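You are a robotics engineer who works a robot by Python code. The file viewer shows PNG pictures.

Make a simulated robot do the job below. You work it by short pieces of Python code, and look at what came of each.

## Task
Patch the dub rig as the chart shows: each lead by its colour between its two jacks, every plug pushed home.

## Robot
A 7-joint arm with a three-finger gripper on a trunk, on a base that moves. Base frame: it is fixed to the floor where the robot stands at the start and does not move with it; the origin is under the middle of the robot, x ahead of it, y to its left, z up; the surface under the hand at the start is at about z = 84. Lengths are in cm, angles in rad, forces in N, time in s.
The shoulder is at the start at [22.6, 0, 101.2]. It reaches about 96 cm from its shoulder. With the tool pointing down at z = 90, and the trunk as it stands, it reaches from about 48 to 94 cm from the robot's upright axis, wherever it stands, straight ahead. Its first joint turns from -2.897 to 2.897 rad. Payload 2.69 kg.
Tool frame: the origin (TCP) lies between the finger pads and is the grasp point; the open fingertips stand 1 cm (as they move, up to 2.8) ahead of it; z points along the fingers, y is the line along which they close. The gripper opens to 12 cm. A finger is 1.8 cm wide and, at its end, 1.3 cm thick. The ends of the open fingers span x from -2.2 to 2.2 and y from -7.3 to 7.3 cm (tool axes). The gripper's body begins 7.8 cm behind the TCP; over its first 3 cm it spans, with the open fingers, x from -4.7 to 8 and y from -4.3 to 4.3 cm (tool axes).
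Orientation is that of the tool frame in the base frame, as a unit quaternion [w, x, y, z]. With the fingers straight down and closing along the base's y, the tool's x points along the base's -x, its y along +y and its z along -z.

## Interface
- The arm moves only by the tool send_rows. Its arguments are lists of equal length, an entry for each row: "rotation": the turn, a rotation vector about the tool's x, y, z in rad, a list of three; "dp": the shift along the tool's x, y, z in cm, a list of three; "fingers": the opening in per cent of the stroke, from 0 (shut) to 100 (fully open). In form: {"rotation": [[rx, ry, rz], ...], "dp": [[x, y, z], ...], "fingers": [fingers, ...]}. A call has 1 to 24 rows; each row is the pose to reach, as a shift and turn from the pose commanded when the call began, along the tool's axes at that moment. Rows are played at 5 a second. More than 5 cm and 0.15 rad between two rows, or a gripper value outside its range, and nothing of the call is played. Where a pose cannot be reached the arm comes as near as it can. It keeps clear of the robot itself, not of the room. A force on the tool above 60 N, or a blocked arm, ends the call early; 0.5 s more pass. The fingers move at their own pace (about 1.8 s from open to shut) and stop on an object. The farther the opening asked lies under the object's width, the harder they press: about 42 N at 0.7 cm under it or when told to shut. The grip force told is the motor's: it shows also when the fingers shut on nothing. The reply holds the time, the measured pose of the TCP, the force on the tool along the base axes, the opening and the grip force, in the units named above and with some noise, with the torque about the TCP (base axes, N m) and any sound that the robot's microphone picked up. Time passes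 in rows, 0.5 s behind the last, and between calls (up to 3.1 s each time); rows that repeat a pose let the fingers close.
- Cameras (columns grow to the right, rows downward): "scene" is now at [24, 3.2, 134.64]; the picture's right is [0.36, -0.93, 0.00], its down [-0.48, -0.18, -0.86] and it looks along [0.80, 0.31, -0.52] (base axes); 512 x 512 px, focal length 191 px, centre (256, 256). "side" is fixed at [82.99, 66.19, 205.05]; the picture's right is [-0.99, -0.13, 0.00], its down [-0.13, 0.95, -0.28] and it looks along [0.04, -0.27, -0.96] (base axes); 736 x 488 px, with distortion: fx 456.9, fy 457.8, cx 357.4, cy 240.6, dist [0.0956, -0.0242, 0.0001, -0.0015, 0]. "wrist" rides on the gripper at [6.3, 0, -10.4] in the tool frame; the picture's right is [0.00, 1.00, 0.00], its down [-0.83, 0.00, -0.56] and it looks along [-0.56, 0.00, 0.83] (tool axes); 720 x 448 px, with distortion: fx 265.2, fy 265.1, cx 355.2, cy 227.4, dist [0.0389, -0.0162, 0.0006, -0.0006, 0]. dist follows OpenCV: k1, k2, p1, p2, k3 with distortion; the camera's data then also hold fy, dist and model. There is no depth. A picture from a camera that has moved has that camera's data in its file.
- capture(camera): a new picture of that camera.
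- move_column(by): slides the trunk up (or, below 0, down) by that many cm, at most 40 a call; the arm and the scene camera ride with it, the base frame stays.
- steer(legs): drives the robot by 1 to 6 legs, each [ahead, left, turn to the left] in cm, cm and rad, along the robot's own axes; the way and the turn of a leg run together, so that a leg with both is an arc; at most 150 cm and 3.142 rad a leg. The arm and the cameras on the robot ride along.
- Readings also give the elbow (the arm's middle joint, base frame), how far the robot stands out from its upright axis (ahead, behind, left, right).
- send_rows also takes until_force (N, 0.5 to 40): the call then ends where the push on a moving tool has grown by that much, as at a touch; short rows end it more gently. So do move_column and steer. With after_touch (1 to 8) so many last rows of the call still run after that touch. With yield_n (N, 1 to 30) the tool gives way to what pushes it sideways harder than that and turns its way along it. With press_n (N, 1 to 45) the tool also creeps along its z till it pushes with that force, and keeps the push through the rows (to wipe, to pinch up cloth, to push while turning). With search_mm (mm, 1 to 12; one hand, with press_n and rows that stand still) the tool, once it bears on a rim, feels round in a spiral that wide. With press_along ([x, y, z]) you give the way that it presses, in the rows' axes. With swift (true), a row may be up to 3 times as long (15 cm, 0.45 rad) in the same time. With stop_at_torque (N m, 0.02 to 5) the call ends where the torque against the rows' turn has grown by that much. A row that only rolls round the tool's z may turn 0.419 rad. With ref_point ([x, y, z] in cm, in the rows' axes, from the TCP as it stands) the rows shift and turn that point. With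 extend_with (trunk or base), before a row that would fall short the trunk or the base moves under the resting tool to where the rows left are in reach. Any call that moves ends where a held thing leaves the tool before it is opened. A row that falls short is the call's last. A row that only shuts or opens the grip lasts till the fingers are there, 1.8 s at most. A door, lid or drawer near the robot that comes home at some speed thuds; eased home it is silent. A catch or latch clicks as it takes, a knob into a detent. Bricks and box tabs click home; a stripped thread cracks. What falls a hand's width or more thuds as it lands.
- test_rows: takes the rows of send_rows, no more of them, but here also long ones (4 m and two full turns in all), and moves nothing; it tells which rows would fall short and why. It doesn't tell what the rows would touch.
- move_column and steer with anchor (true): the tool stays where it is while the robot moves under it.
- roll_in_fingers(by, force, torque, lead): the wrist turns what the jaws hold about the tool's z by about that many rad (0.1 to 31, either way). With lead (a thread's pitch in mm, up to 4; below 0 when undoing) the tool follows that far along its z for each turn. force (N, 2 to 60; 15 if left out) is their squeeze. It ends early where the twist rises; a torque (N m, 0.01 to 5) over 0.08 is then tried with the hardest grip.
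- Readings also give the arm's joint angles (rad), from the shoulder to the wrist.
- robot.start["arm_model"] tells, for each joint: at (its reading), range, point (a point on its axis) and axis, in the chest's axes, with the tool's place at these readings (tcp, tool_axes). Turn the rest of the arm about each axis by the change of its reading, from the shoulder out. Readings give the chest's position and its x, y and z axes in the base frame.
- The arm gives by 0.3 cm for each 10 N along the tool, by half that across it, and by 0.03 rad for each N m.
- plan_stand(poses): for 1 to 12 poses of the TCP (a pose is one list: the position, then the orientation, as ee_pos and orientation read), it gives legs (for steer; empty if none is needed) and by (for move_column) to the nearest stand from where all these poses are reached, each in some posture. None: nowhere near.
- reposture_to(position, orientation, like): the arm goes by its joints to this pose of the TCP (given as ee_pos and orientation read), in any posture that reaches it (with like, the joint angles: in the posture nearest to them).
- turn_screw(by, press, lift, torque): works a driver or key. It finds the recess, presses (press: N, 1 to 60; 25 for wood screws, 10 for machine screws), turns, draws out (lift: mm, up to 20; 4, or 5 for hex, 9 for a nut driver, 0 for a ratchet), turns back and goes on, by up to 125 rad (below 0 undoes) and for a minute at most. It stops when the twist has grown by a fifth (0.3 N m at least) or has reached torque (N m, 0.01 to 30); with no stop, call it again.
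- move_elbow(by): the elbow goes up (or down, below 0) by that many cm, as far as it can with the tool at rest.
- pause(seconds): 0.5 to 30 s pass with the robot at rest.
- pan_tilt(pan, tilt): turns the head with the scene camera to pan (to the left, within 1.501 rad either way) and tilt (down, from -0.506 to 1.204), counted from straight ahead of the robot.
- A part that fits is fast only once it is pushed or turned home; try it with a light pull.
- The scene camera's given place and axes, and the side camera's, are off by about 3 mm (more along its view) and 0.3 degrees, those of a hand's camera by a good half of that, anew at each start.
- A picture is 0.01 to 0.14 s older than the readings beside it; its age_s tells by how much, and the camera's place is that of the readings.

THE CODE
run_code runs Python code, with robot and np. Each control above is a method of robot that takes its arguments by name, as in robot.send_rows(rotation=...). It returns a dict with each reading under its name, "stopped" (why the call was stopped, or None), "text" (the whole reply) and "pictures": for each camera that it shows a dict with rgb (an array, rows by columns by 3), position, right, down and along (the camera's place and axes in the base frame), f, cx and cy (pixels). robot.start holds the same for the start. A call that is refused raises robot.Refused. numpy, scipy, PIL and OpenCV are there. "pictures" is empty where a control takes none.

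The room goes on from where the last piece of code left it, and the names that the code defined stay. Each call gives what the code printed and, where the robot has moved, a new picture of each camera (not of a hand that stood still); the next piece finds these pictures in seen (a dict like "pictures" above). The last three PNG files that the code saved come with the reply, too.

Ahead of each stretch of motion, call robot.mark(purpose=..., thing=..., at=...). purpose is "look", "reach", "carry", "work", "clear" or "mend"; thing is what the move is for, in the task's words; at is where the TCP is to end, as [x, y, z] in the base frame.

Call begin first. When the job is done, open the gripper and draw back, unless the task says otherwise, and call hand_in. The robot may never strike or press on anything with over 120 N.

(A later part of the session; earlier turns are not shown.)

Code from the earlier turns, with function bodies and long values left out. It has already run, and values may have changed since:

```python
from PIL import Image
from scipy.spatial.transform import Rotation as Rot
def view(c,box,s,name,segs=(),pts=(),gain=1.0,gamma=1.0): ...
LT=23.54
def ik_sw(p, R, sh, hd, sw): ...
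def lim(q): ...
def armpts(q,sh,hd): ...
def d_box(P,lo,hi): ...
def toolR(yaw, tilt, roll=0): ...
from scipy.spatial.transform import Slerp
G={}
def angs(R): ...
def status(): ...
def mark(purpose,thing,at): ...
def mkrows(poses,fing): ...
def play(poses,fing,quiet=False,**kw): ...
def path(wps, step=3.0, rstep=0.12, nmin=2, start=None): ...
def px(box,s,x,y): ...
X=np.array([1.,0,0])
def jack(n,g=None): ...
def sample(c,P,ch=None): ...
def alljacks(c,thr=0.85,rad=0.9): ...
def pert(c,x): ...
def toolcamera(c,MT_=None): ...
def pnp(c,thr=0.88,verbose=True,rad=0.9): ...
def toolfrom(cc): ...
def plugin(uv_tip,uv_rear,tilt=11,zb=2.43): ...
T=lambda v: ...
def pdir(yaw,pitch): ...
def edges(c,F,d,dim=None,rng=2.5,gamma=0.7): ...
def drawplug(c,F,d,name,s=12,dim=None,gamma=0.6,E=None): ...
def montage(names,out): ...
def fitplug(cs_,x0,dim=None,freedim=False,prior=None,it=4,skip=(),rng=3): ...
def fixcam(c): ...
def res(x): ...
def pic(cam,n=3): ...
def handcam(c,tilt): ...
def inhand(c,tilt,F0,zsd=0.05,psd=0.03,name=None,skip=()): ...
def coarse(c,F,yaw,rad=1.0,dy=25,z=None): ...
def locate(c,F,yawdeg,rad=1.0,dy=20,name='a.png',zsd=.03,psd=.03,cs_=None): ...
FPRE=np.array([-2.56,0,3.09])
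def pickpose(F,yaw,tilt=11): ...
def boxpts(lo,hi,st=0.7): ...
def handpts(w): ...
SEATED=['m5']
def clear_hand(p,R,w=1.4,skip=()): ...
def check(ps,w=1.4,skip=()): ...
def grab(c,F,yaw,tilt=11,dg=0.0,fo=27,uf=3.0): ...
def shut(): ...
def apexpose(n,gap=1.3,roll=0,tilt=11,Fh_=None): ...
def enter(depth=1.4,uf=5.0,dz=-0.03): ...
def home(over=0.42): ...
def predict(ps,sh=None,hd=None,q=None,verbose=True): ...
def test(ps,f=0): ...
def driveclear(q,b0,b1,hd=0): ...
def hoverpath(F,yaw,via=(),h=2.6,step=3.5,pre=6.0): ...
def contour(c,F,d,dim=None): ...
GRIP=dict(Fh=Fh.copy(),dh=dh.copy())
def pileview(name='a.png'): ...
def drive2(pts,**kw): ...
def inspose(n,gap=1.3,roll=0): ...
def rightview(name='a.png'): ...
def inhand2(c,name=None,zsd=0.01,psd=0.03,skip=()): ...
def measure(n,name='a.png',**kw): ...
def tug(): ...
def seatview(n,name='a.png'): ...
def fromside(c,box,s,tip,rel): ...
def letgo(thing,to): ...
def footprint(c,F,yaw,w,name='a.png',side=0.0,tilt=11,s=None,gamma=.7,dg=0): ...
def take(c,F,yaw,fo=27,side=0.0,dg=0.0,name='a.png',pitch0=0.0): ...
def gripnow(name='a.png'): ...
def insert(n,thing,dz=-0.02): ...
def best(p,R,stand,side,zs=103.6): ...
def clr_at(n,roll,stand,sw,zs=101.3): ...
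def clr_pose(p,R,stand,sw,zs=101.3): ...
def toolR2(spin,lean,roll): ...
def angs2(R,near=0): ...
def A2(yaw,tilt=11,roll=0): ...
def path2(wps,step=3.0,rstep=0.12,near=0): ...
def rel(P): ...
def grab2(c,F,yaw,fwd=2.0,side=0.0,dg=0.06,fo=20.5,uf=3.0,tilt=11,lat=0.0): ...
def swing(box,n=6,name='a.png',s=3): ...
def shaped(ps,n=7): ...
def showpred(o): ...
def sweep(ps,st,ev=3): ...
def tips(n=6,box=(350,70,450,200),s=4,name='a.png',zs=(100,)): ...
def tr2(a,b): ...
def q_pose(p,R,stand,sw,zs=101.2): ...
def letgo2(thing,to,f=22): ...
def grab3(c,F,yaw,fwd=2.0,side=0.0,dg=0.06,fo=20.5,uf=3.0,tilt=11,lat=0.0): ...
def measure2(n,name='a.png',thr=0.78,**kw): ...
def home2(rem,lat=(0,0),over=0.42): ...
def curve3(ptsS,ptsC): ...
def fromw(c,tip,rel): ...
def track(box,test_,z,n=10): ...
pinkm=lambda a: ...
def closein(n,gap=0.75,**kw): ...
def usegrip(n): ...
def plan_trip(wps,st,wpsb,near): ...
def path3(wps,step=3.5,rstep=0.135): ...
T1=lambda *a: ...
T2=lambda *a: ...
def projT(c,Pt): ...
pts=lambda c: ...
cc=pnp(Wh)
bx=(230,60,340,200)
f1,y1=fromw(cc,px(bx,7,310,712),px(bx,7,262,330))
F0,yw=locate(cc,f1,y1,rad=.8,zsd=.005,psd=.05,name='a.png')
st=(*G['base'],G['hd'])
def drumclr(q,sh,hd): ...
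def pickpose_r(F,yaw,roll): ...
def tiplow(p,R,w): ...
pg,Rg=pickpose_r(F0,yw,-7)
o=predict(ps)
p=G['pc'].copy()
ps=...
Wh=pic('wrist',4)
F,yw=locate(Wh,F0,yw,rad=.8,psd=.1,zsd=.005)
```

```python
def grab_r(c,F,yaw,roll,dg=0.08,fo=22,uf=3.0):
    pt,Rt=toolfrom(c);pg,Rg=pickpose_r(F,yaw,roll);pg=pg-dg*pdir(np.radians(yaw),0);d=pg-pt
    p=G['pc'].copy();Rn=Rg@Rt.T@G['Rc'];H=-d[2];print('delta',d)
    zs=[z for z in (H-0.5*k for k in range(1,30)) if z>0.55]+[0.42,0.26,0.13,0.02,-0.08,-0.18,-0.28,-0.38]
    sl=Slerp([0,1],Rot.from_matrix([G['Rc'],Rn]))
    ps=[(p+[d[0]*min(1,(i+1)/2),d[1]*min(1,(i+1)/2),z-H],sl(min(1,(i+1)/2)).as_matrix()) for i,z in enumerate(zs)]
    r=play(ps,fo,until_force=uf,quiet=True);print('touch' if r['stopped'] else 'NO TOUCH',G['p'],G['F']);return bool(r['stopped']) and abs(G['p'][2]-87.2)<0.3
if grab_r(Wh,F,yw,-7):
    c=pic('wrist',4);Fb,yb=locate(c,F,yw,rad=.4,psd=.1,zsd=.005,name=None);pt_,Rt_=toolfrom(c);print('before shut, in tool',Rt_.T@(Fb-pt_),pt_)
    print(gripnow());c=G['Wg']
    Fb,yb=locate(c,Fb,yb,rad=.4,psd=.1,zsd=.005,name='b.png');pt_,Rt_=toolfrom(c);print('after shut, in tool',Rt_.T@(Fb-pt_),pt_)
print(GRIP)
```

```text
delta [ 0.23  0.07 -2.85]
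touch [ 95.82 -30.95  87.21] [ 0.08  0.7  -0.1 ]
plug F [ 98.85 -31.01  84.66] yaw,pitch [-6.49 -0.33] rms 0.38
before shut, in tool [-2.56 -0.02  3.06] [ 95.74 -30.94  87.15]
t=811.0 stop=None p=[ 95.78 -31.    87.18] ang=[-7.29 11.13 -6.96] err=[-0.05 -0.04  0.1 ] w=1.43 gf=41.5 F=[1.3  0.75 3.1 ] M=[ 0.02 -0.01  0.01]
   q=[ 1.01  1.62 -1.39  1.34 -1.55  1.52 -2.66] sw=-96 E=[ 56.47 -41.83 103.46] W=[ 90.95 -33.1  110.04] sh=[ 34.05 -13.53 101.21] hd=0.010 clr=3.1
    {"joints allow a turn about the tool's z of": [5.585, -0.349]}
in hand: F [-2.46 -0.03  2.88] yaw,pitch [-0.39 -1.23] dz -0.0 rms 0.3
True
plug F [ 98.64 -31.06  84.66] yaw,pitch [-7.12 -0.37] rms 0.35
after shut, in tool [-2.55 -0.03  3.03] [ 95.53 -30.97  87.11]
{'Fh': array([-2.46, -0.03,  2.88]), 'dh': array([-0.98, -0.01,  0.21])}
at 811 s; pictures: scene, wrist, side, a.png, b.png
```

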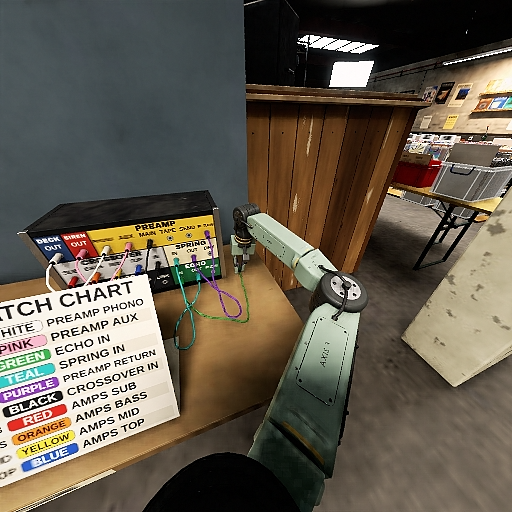

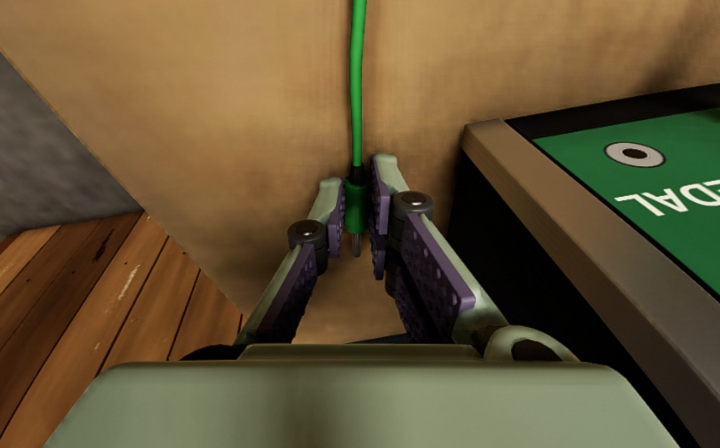

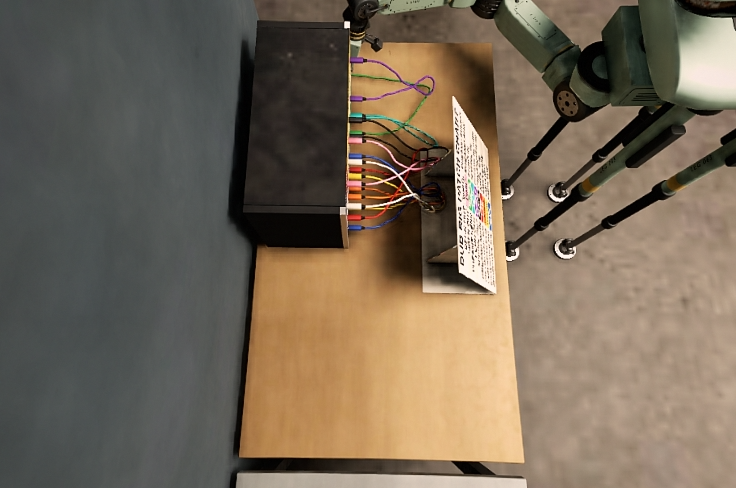

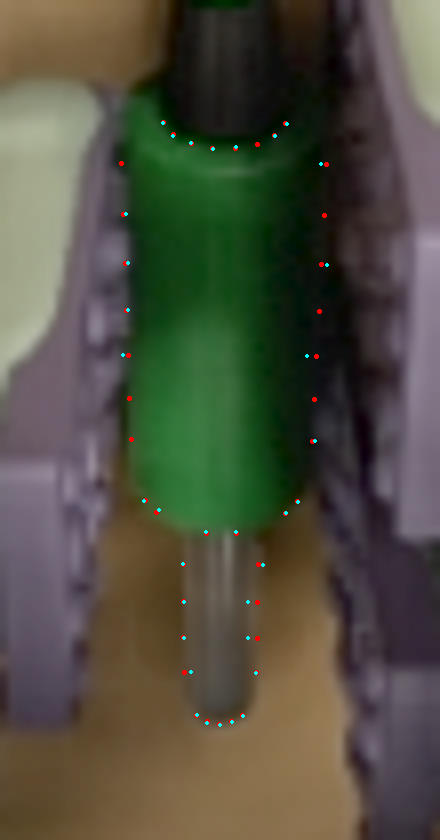

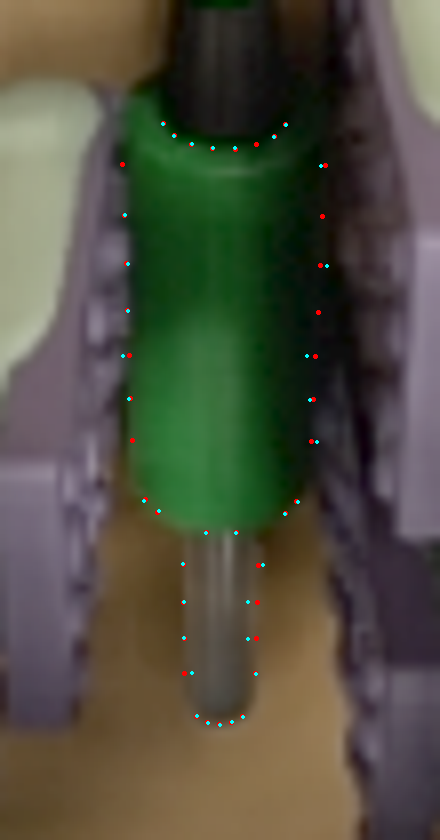

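```python
for roll in (-4,0,4):
    pt,at=inspose('t7',0,roll);R=toolR(*np.radians(at));print(roll,{k:round(float(v),1) for k,v in clear_hand(pt+[3,0,0],R,2.9).items() if v<4})
pt,at=inspose('t7',1.8,0)
p=G['pc'].copy();a0=angs(G['Rc'])
ps=path([(p+[-0.8,-0.5,2.5],tuple(a0)),((89,-34,94.5),(-10,12,-8)),((80,-34,102),(-16,15,-5)),((76,-26.5,109),(-12,19,-2)),((78,-17,112.5),(-3,19,0)),((83.5,-14.7,110.5),(0,14.5,0)),(pt,at)],step=3.2,rstep=0.13)
check(ps);o=predict(ps);print([drumclr(x[0],G['sh'],G['hd']) for x in o][:6])
rt=robot.test_rows(**mkrows(ps[:24],[0]*len(ps[:24])));print(len(ps),rt['text'][:200])
assert len(ps)<=24 and 'every row is in reach' in rt['text']
mark('carry','green lead, second plug',pt)
play(ps,0)
m=measure2('t7',thr=0.85,skip=('bs',));m1=G['m'].copy();usegrip('t7')
```

```text
-4 {'rig': 0.2, 't8': 2.2}
0 {'rig': 0.2, 't8': 2.2}
4 {'rig': 0.2, 't8': 2.2}
n 19 {'rig': (2.6, 0), 't8': (3.6, 18), 'wrist-chart': 23.6}
pred q_end [ 0.93  1.97 -1.18  1.61 -1.29  1.77 -2.34] sw [-96, -96, -96, -95, -90, -87, -87] -87 min clr 3.4 min lim 0.14
[2.5, 3.3, 5.6, 8.5, 11.2, 14.0]
19 every row is in reach
t=815.2 stop=None p=[ 85.95 -14.67 107.1 ] ang=[-0.11 12.44 -0.19] err=[ 0.17 -0.1  -0.07] w=1.43 gf=41.8 F=[-0.49  0.96 -0.2 ] M=[-0.01 -0.02  0.01]
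   q=[ 0.95  2.   -1.2   1.61 -1.26  1.74 -2.35] sw=-85 E=[ 55.8  -37.51 117.35] W=[ 80.78 -14.64 130.06] sh=[ 34.06 -13.54 101.21] hd=0.010 clr=15.4
    {"joints allow a turn about the tool's z of": [5.411, -0.698]}
pnp ['b5', 'b8', 'm8', 't7'] corr [0.08 0.06 0.04] [ 0.02 -0.12  0.  ] rms px 0.04
in hand: F [-2.45 -0.04  2.88] yaw,pitch [-0.55 -1.23] was [-2.46 -0.03  2.88] [-0.39 -1.23] rms 0.39
tool [ 85.73 -14.62 107.03] [ 0.26 12.63 -0.38] jack-apex [1.84 0.02 0.11] plug yaw,pitch [-0.29  0.39]
m [1.83 0.01 0.11]
at 816 s; pictures: scene, wrist, side, a.png
```

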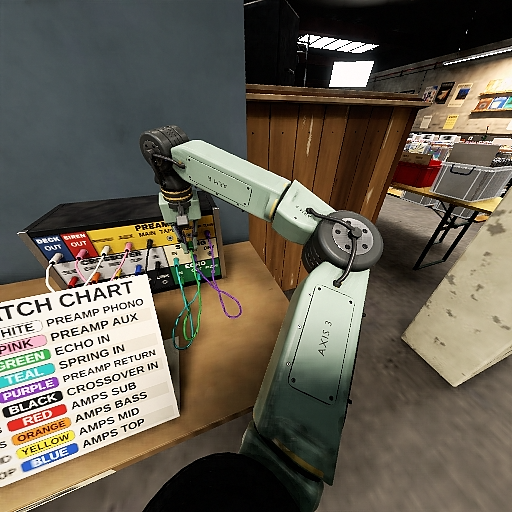

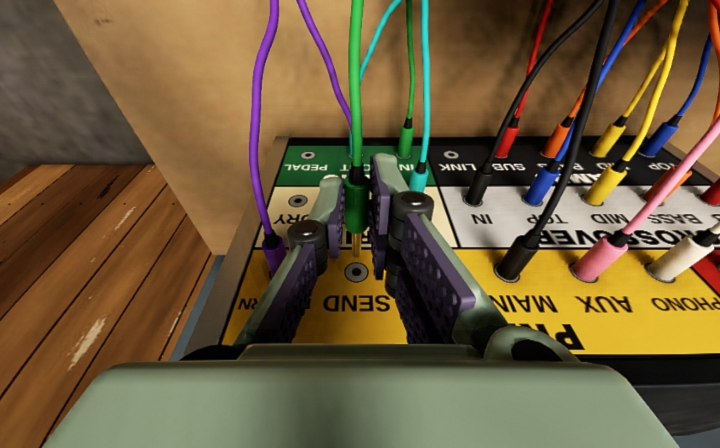

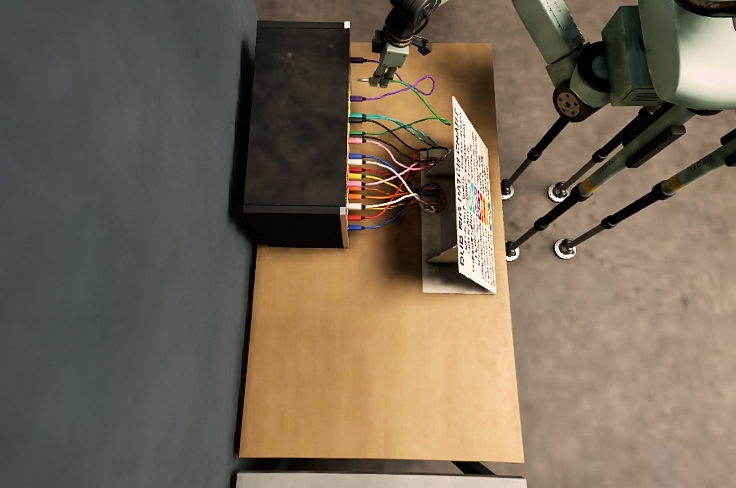

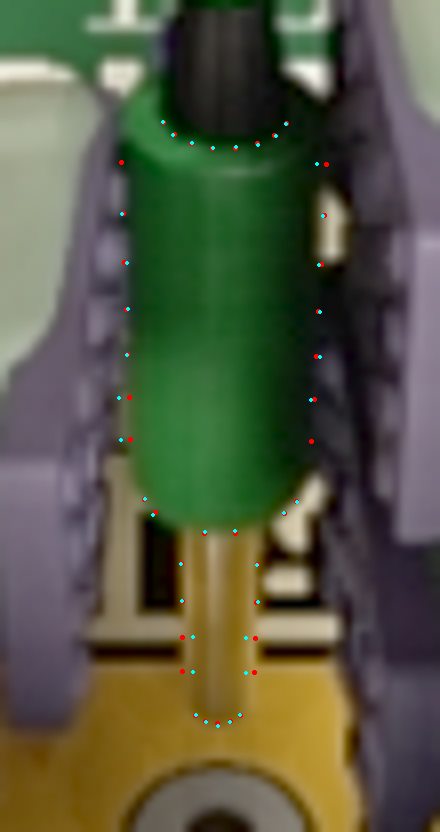

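```python
G['m']=m1
ok=insert('t7','green lead, second plug',dz=0.0);print(ok,len(SEATED),SEATED);status()
```

```text
enter: stopped None depth 0.88 F [-0.91  0.81  0.  ] M [0.02 0.01 0.03] None
home: stopped None short 0.12 F [-12.97  -0.66  -0.2 ] M [0.01 0.35 0.  ] heard snap
tug: F [ 2.12  0.05 -0.9 ] moved -0.04 None
barrel front - jack [0.02 0.01 0.03]
True 20 ['m5', 't5', 'b6', 'b7', 'm6', 'b2', 'b3', 'm2', 'm3', 'b4', 'm4', 'b1', 'm1', 't4', 't2', 't3', 't1', 'm7', 't8', 't7']
t=820.8 stop=None p=[ 90.62 -14.71 107.22] ang=[-0.22 12.2  -0.22] err=[ 0.02 -0.17 -0.06] w=1.43 gf=41.6 F=[ 2.12  0.05 -0.9 ] M=[-0.03  0.1   0.01]
   q=[ 0.83  2.   -1.27  1.42 -1.31  1.74 -2.44] sw=-86 E=[ 58.77 -34.71 117.19] W=[ 85.8  -14.55 130.29] sh=[ 34.18 -13.49 101.27] hd=0.010 clr=13.0
    {"joints allow a turn about the tool's z of": [5.411, -0.524]}
at 821 s; pictures: scene, wrist, side, a.png
```

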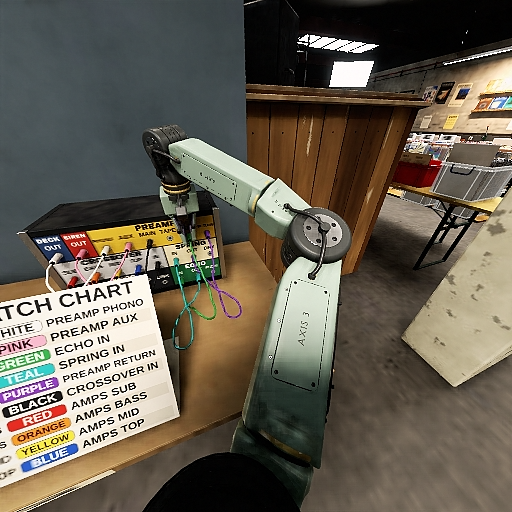

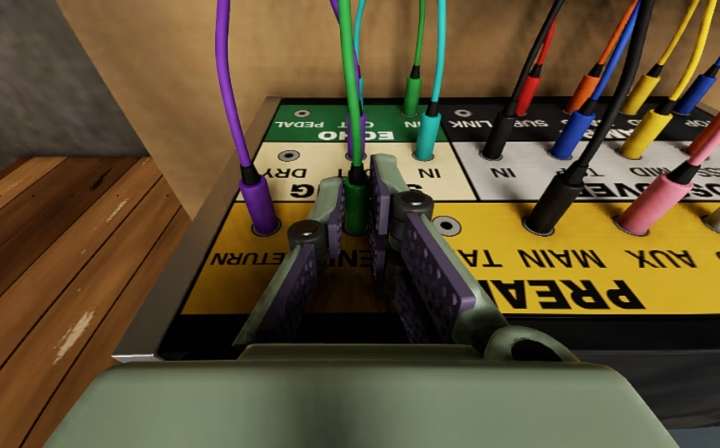

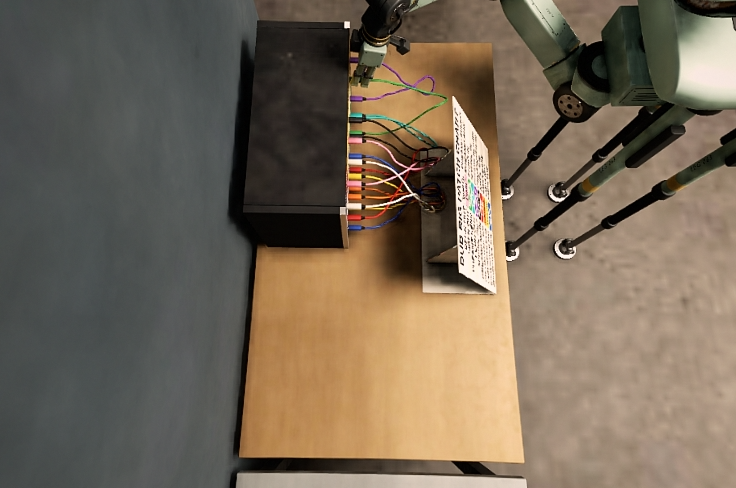

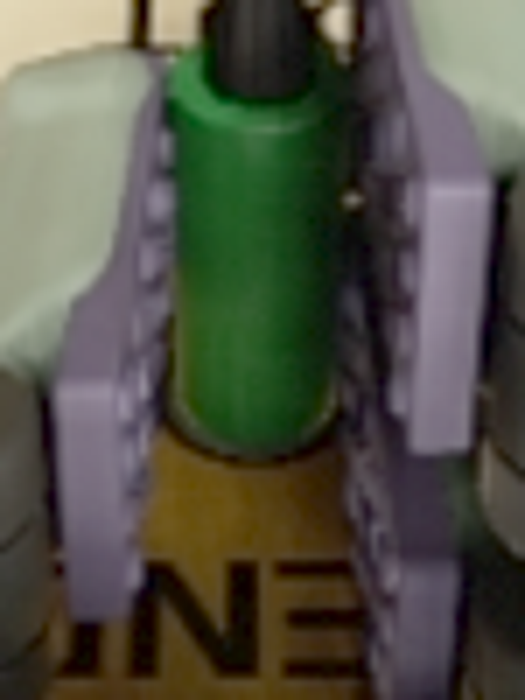

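```python
end=np.array([77,-14,119.5])
letgo2('green lead, second plug',end,f=24)
p=G['pc'].copy()
ps=path([(p+[-1.2,0,2],tuple(angs(G['Rc']))),((85,-14.4,114),(0,19,0)),(end,(3,30,0))],step=2.6)
fs=[24 if q[0][2]<113.5 else 100 for q in ps];print(fs)
check(ps[-4:],12);o=predict(ps)
rt=robot.test_rows(**mkrows(ps,fs));print(rt['text'][:200])
assert 'every row is in reach' in rt['text']
play(ps,fs)
Wh=pic('wrist',6);view(Wh,(230,0,720,230),3.2,'a.png',gamma=0.75)
S=pic('side',8);view(S,(335,45,415,245),6,'b.png',gamma=0.75)
C=pic('scene',8);view(C,(0,190,250,490),4.2,'c.png',gamma=0.85);status()
```

```text
[24, 24, 24, 24, 100, 100, 100, 100, 100]
n 4 {'wrist-chart': 28.3}
pred q_end [ 1.18  2.08 -0.8   1.83 -1.23  1.74 -2.27] sw [-86, -86, -86, -86, -86, -86, -87, -89, -89] -89 min clr 14.1 min lim 0.07
every row is in reach
t=823.9 stop=None p=[ 76.93 -14.07 119.47] ang=[ 2.53 29.99  0.13] err=[-0.07 -0.07 -0.03] w=11.95 gf=0.1 F=[-0.21  0.73 -0.2 ] M=[-0.02  0.02 -0.03]
   q=[ 1.15  2.05 -0.79  1.83 -1.26  1.78 -2.25] sw=-91 E=[ 49.25 -40.42 120.02] W=[ 65.12 -14.52 139.67] sh=[ 34.04 -13.54 101.18] hd=0.010 clr=17.8
    {"joints allow a turn about the tool's z of": [0.698, -0.698]}
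t=823.9 stop=None p=[ 76.93 -14.07 119.47] ang=[ 2.53 29.99  0.13] err=[-0.07 -0.07 -0.03] w=11.95 gf=0.1 F=[-0.21  0.73 -0.2 ] M=[-0.02  0.02 -0.03]
   q=[ 1.15  2.05 -0.79  1.83 -1.26  1.78 -2.25] sw=-91 E=[ 49.25 -40.42 120.02] W=[ 65.12 -14.52 139.67] sh=[ 34.04 -13.54 101.18] hd=0.010 clr=17.8
    {"joints allow a turn about the tool's z of": [0.698, -0.698]}
at 824 s; pictures: scene, wrist, side, a.png, b.png, c.png
```

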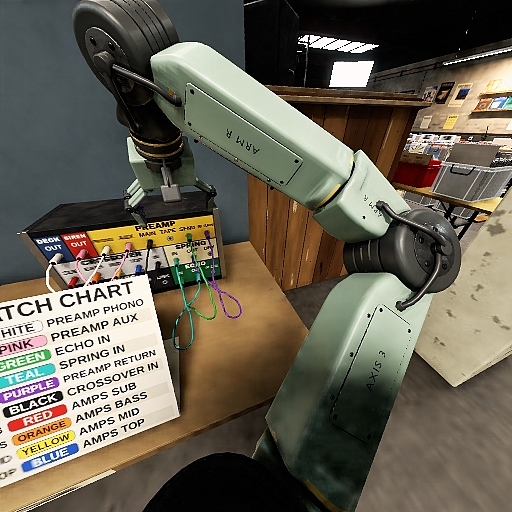

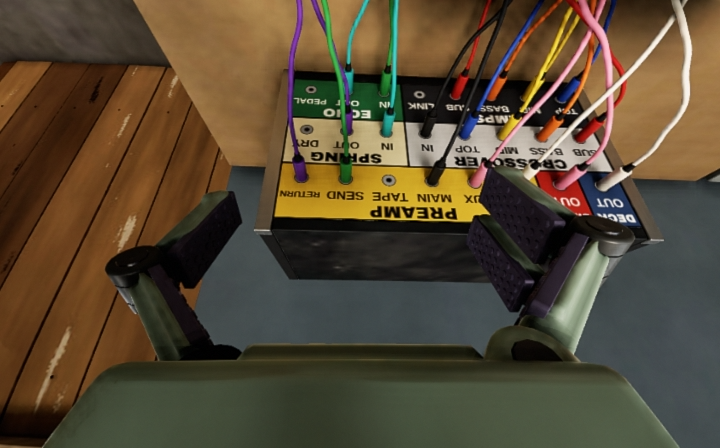

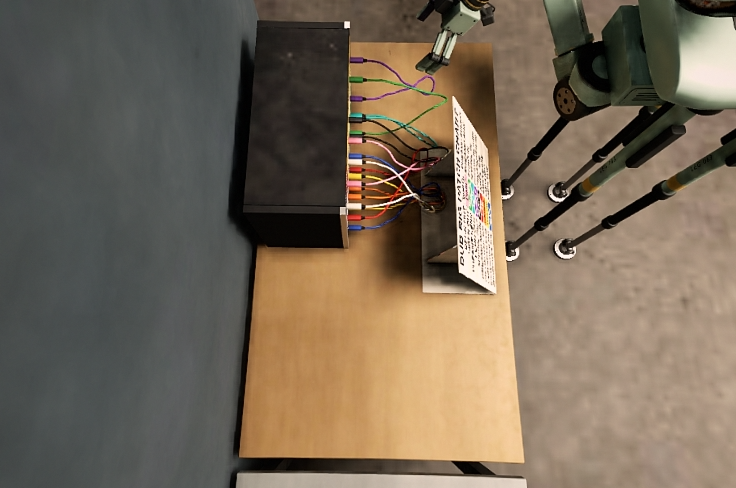

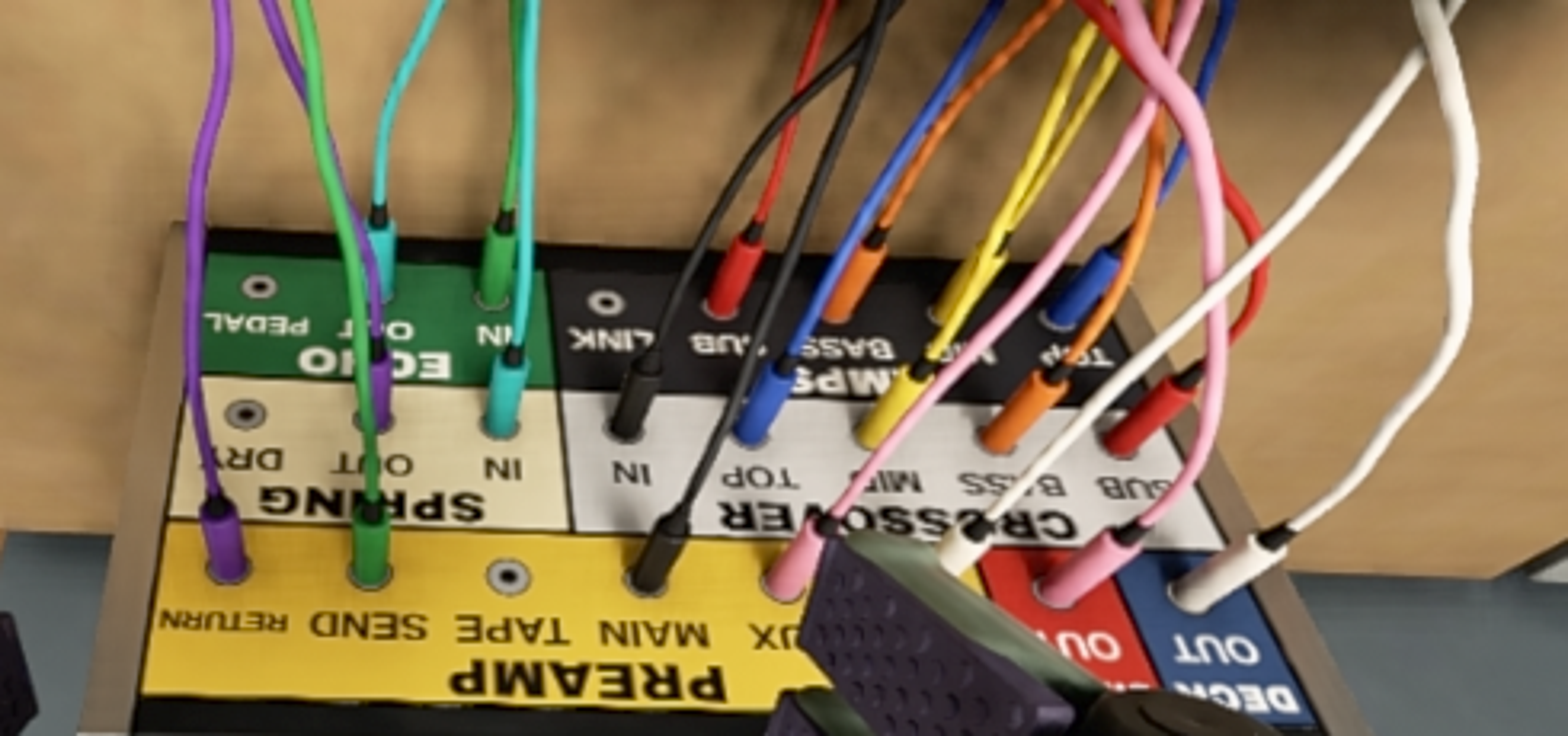

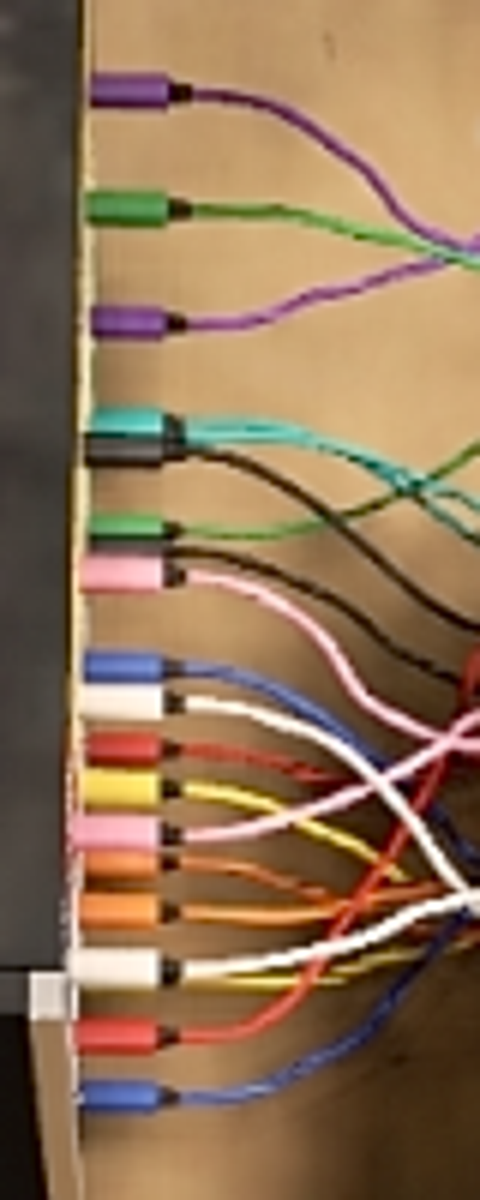

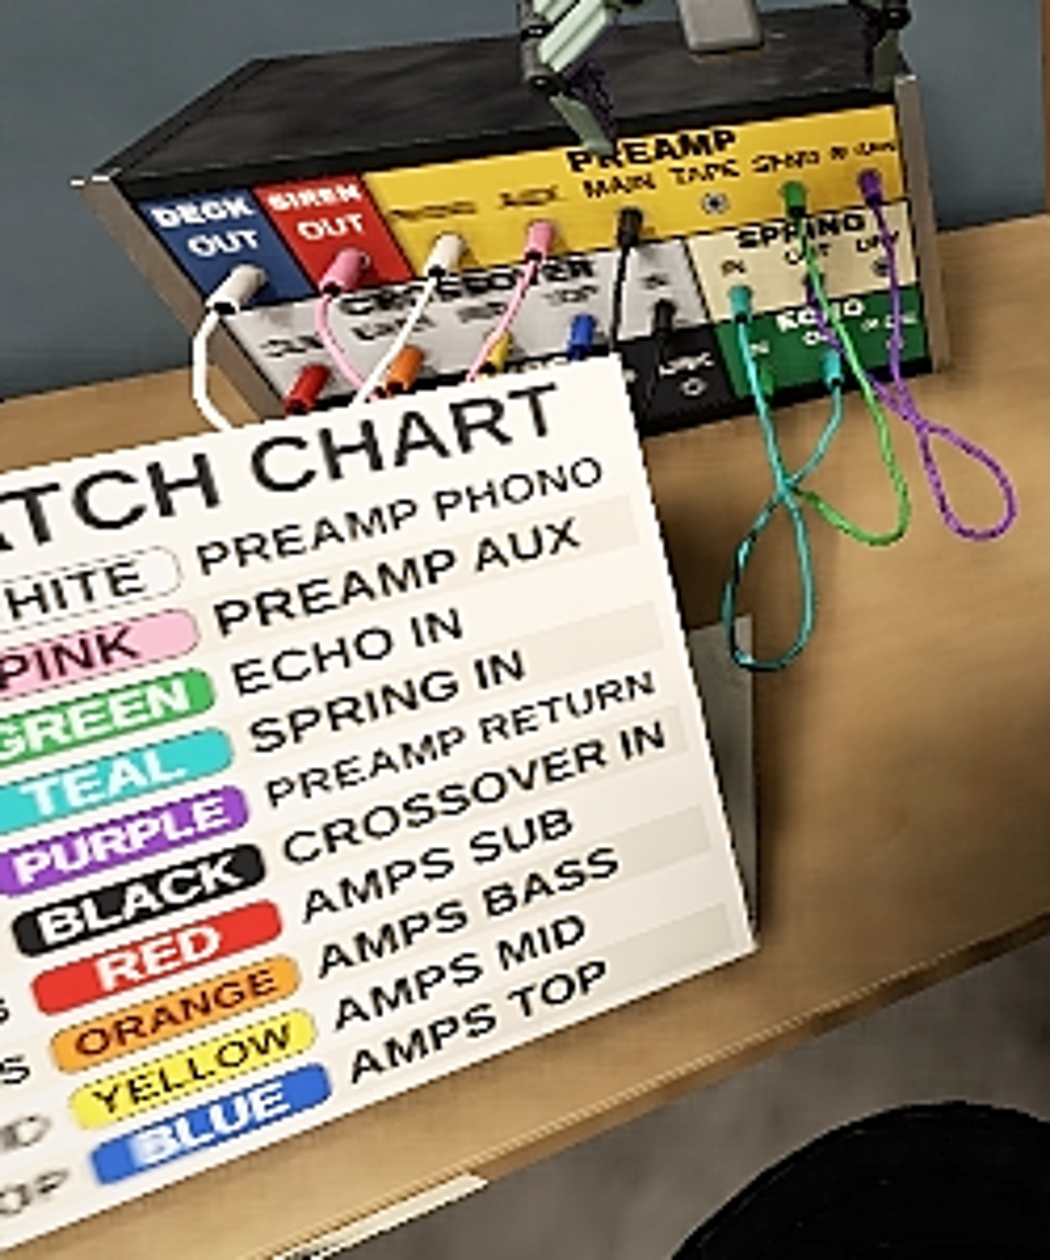

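```python
cc=pnp(Wh)
view(cc,(270,50,650,210),4.2,'a.png',pts=[(jack(n)-3.5*X,'',(255,255,255)) for n in SEATED]+[(jack(n),'',(255,0,0)) for n in SEATED],gamma=0.75)
view(S,(340,50,385,240),8,'b.png',segs=[(jack(n)-3.5*X+[0,-.7,0],jack(n)-3.5*X+[0,.7,0],(0,255,255)) for n in SEATED],gamma=0.75)
a=np.array(Image.open('b.png'));h=a.shape[0]//2;Image.fromarray(np.hstack([a[:h],a[h:2*h]])).save('b.png')
s0=robot.start['pictures']['side']['rgb'];s1=S['rgb'].astype(np.uint8)
import cv2
g0=cv2.cvtColor(s0,cv2.COLOR_RGB2GRAY).astype(np.float32);g1=cv2.cvtColor(s1,cv2.COLOR_RGB2GRAY).astype(np.float32)
for nm,(x0,y0,x1,y1) in {'chart':(450,200,500,296),'rig':(245,195,352,255)}.items():
    print(nm,'shift px',np.round(cv2.phaseCorrelate(g0[y0:y1,x0:x1],g1[y0:y1,x0:x1])[0],2))
Image.fromarray(np.hstack([s0[:,220:560],s1[:,220:560]])).resize((1360,976),Image.BICUBIC).save('c.png')
print({k:round(float(v),1) for k,v in sorted(clear_hand(G['p'],G['R'],12).items(),key=lambda t:t[1])[:4]})
```

```text
pnp ['b5', 'b8', 'm8', 't6'] corr [ 0.06 -0.04  0.02] [-0.02 -0.15 -0.1 ] rms px 0.05
chart shift px [-0.   -0.01]
rig shift px [0.32 0.21]
{'chart': 8.4, 'rig': 14.4, 't8': 15.6, 't5': 16.1}
at 824 s; pictures: a.png, b.png, c.png
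```

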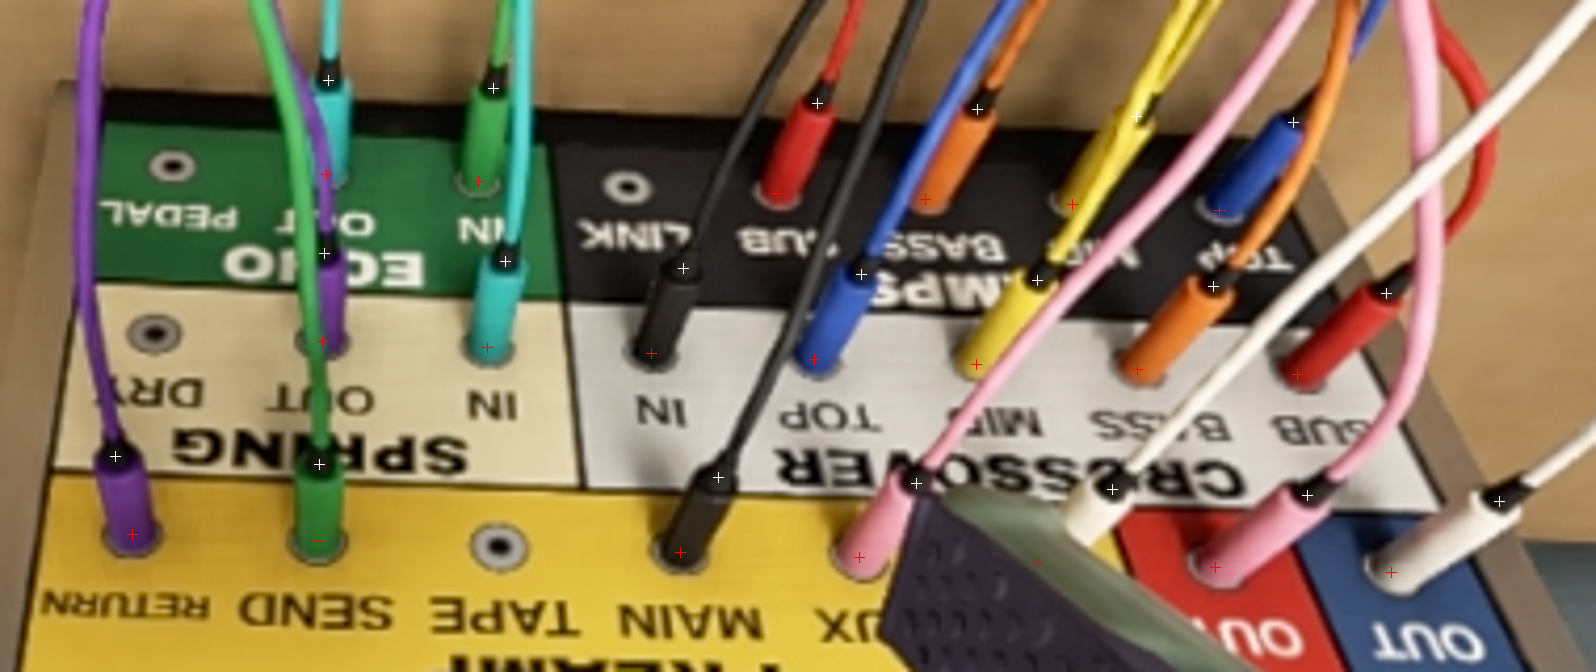

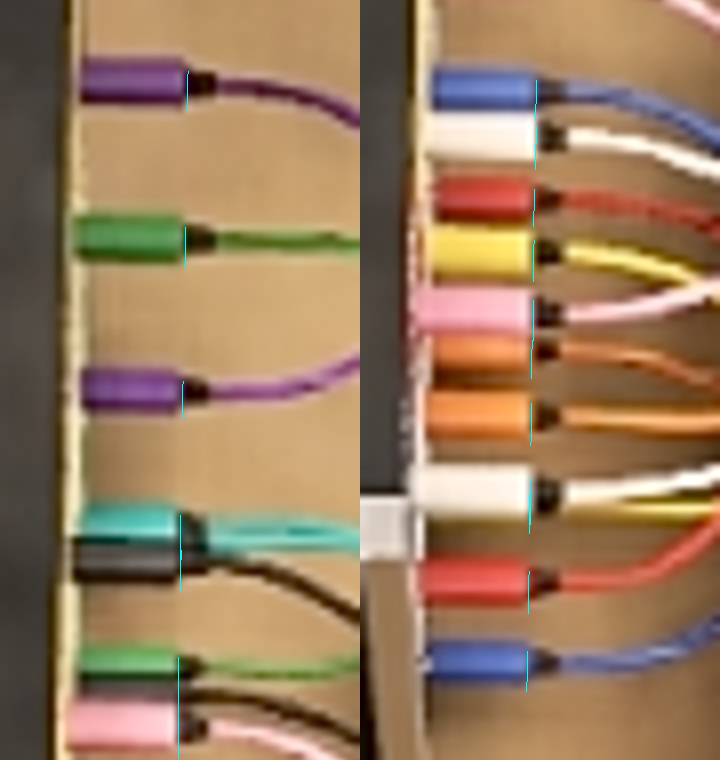

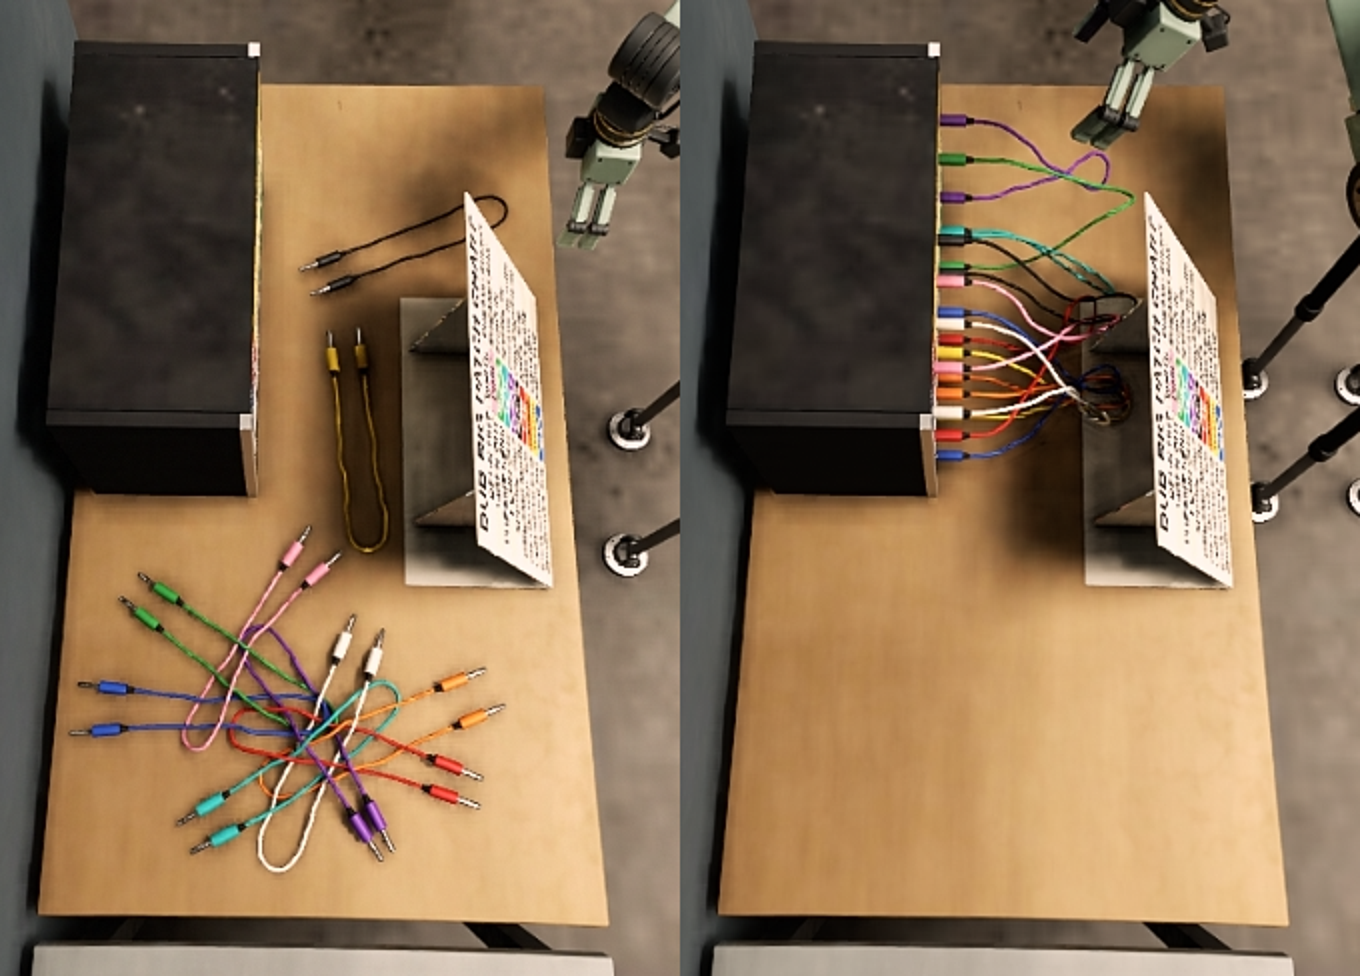

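Request:
hand_in()

```text
Handed in.
```

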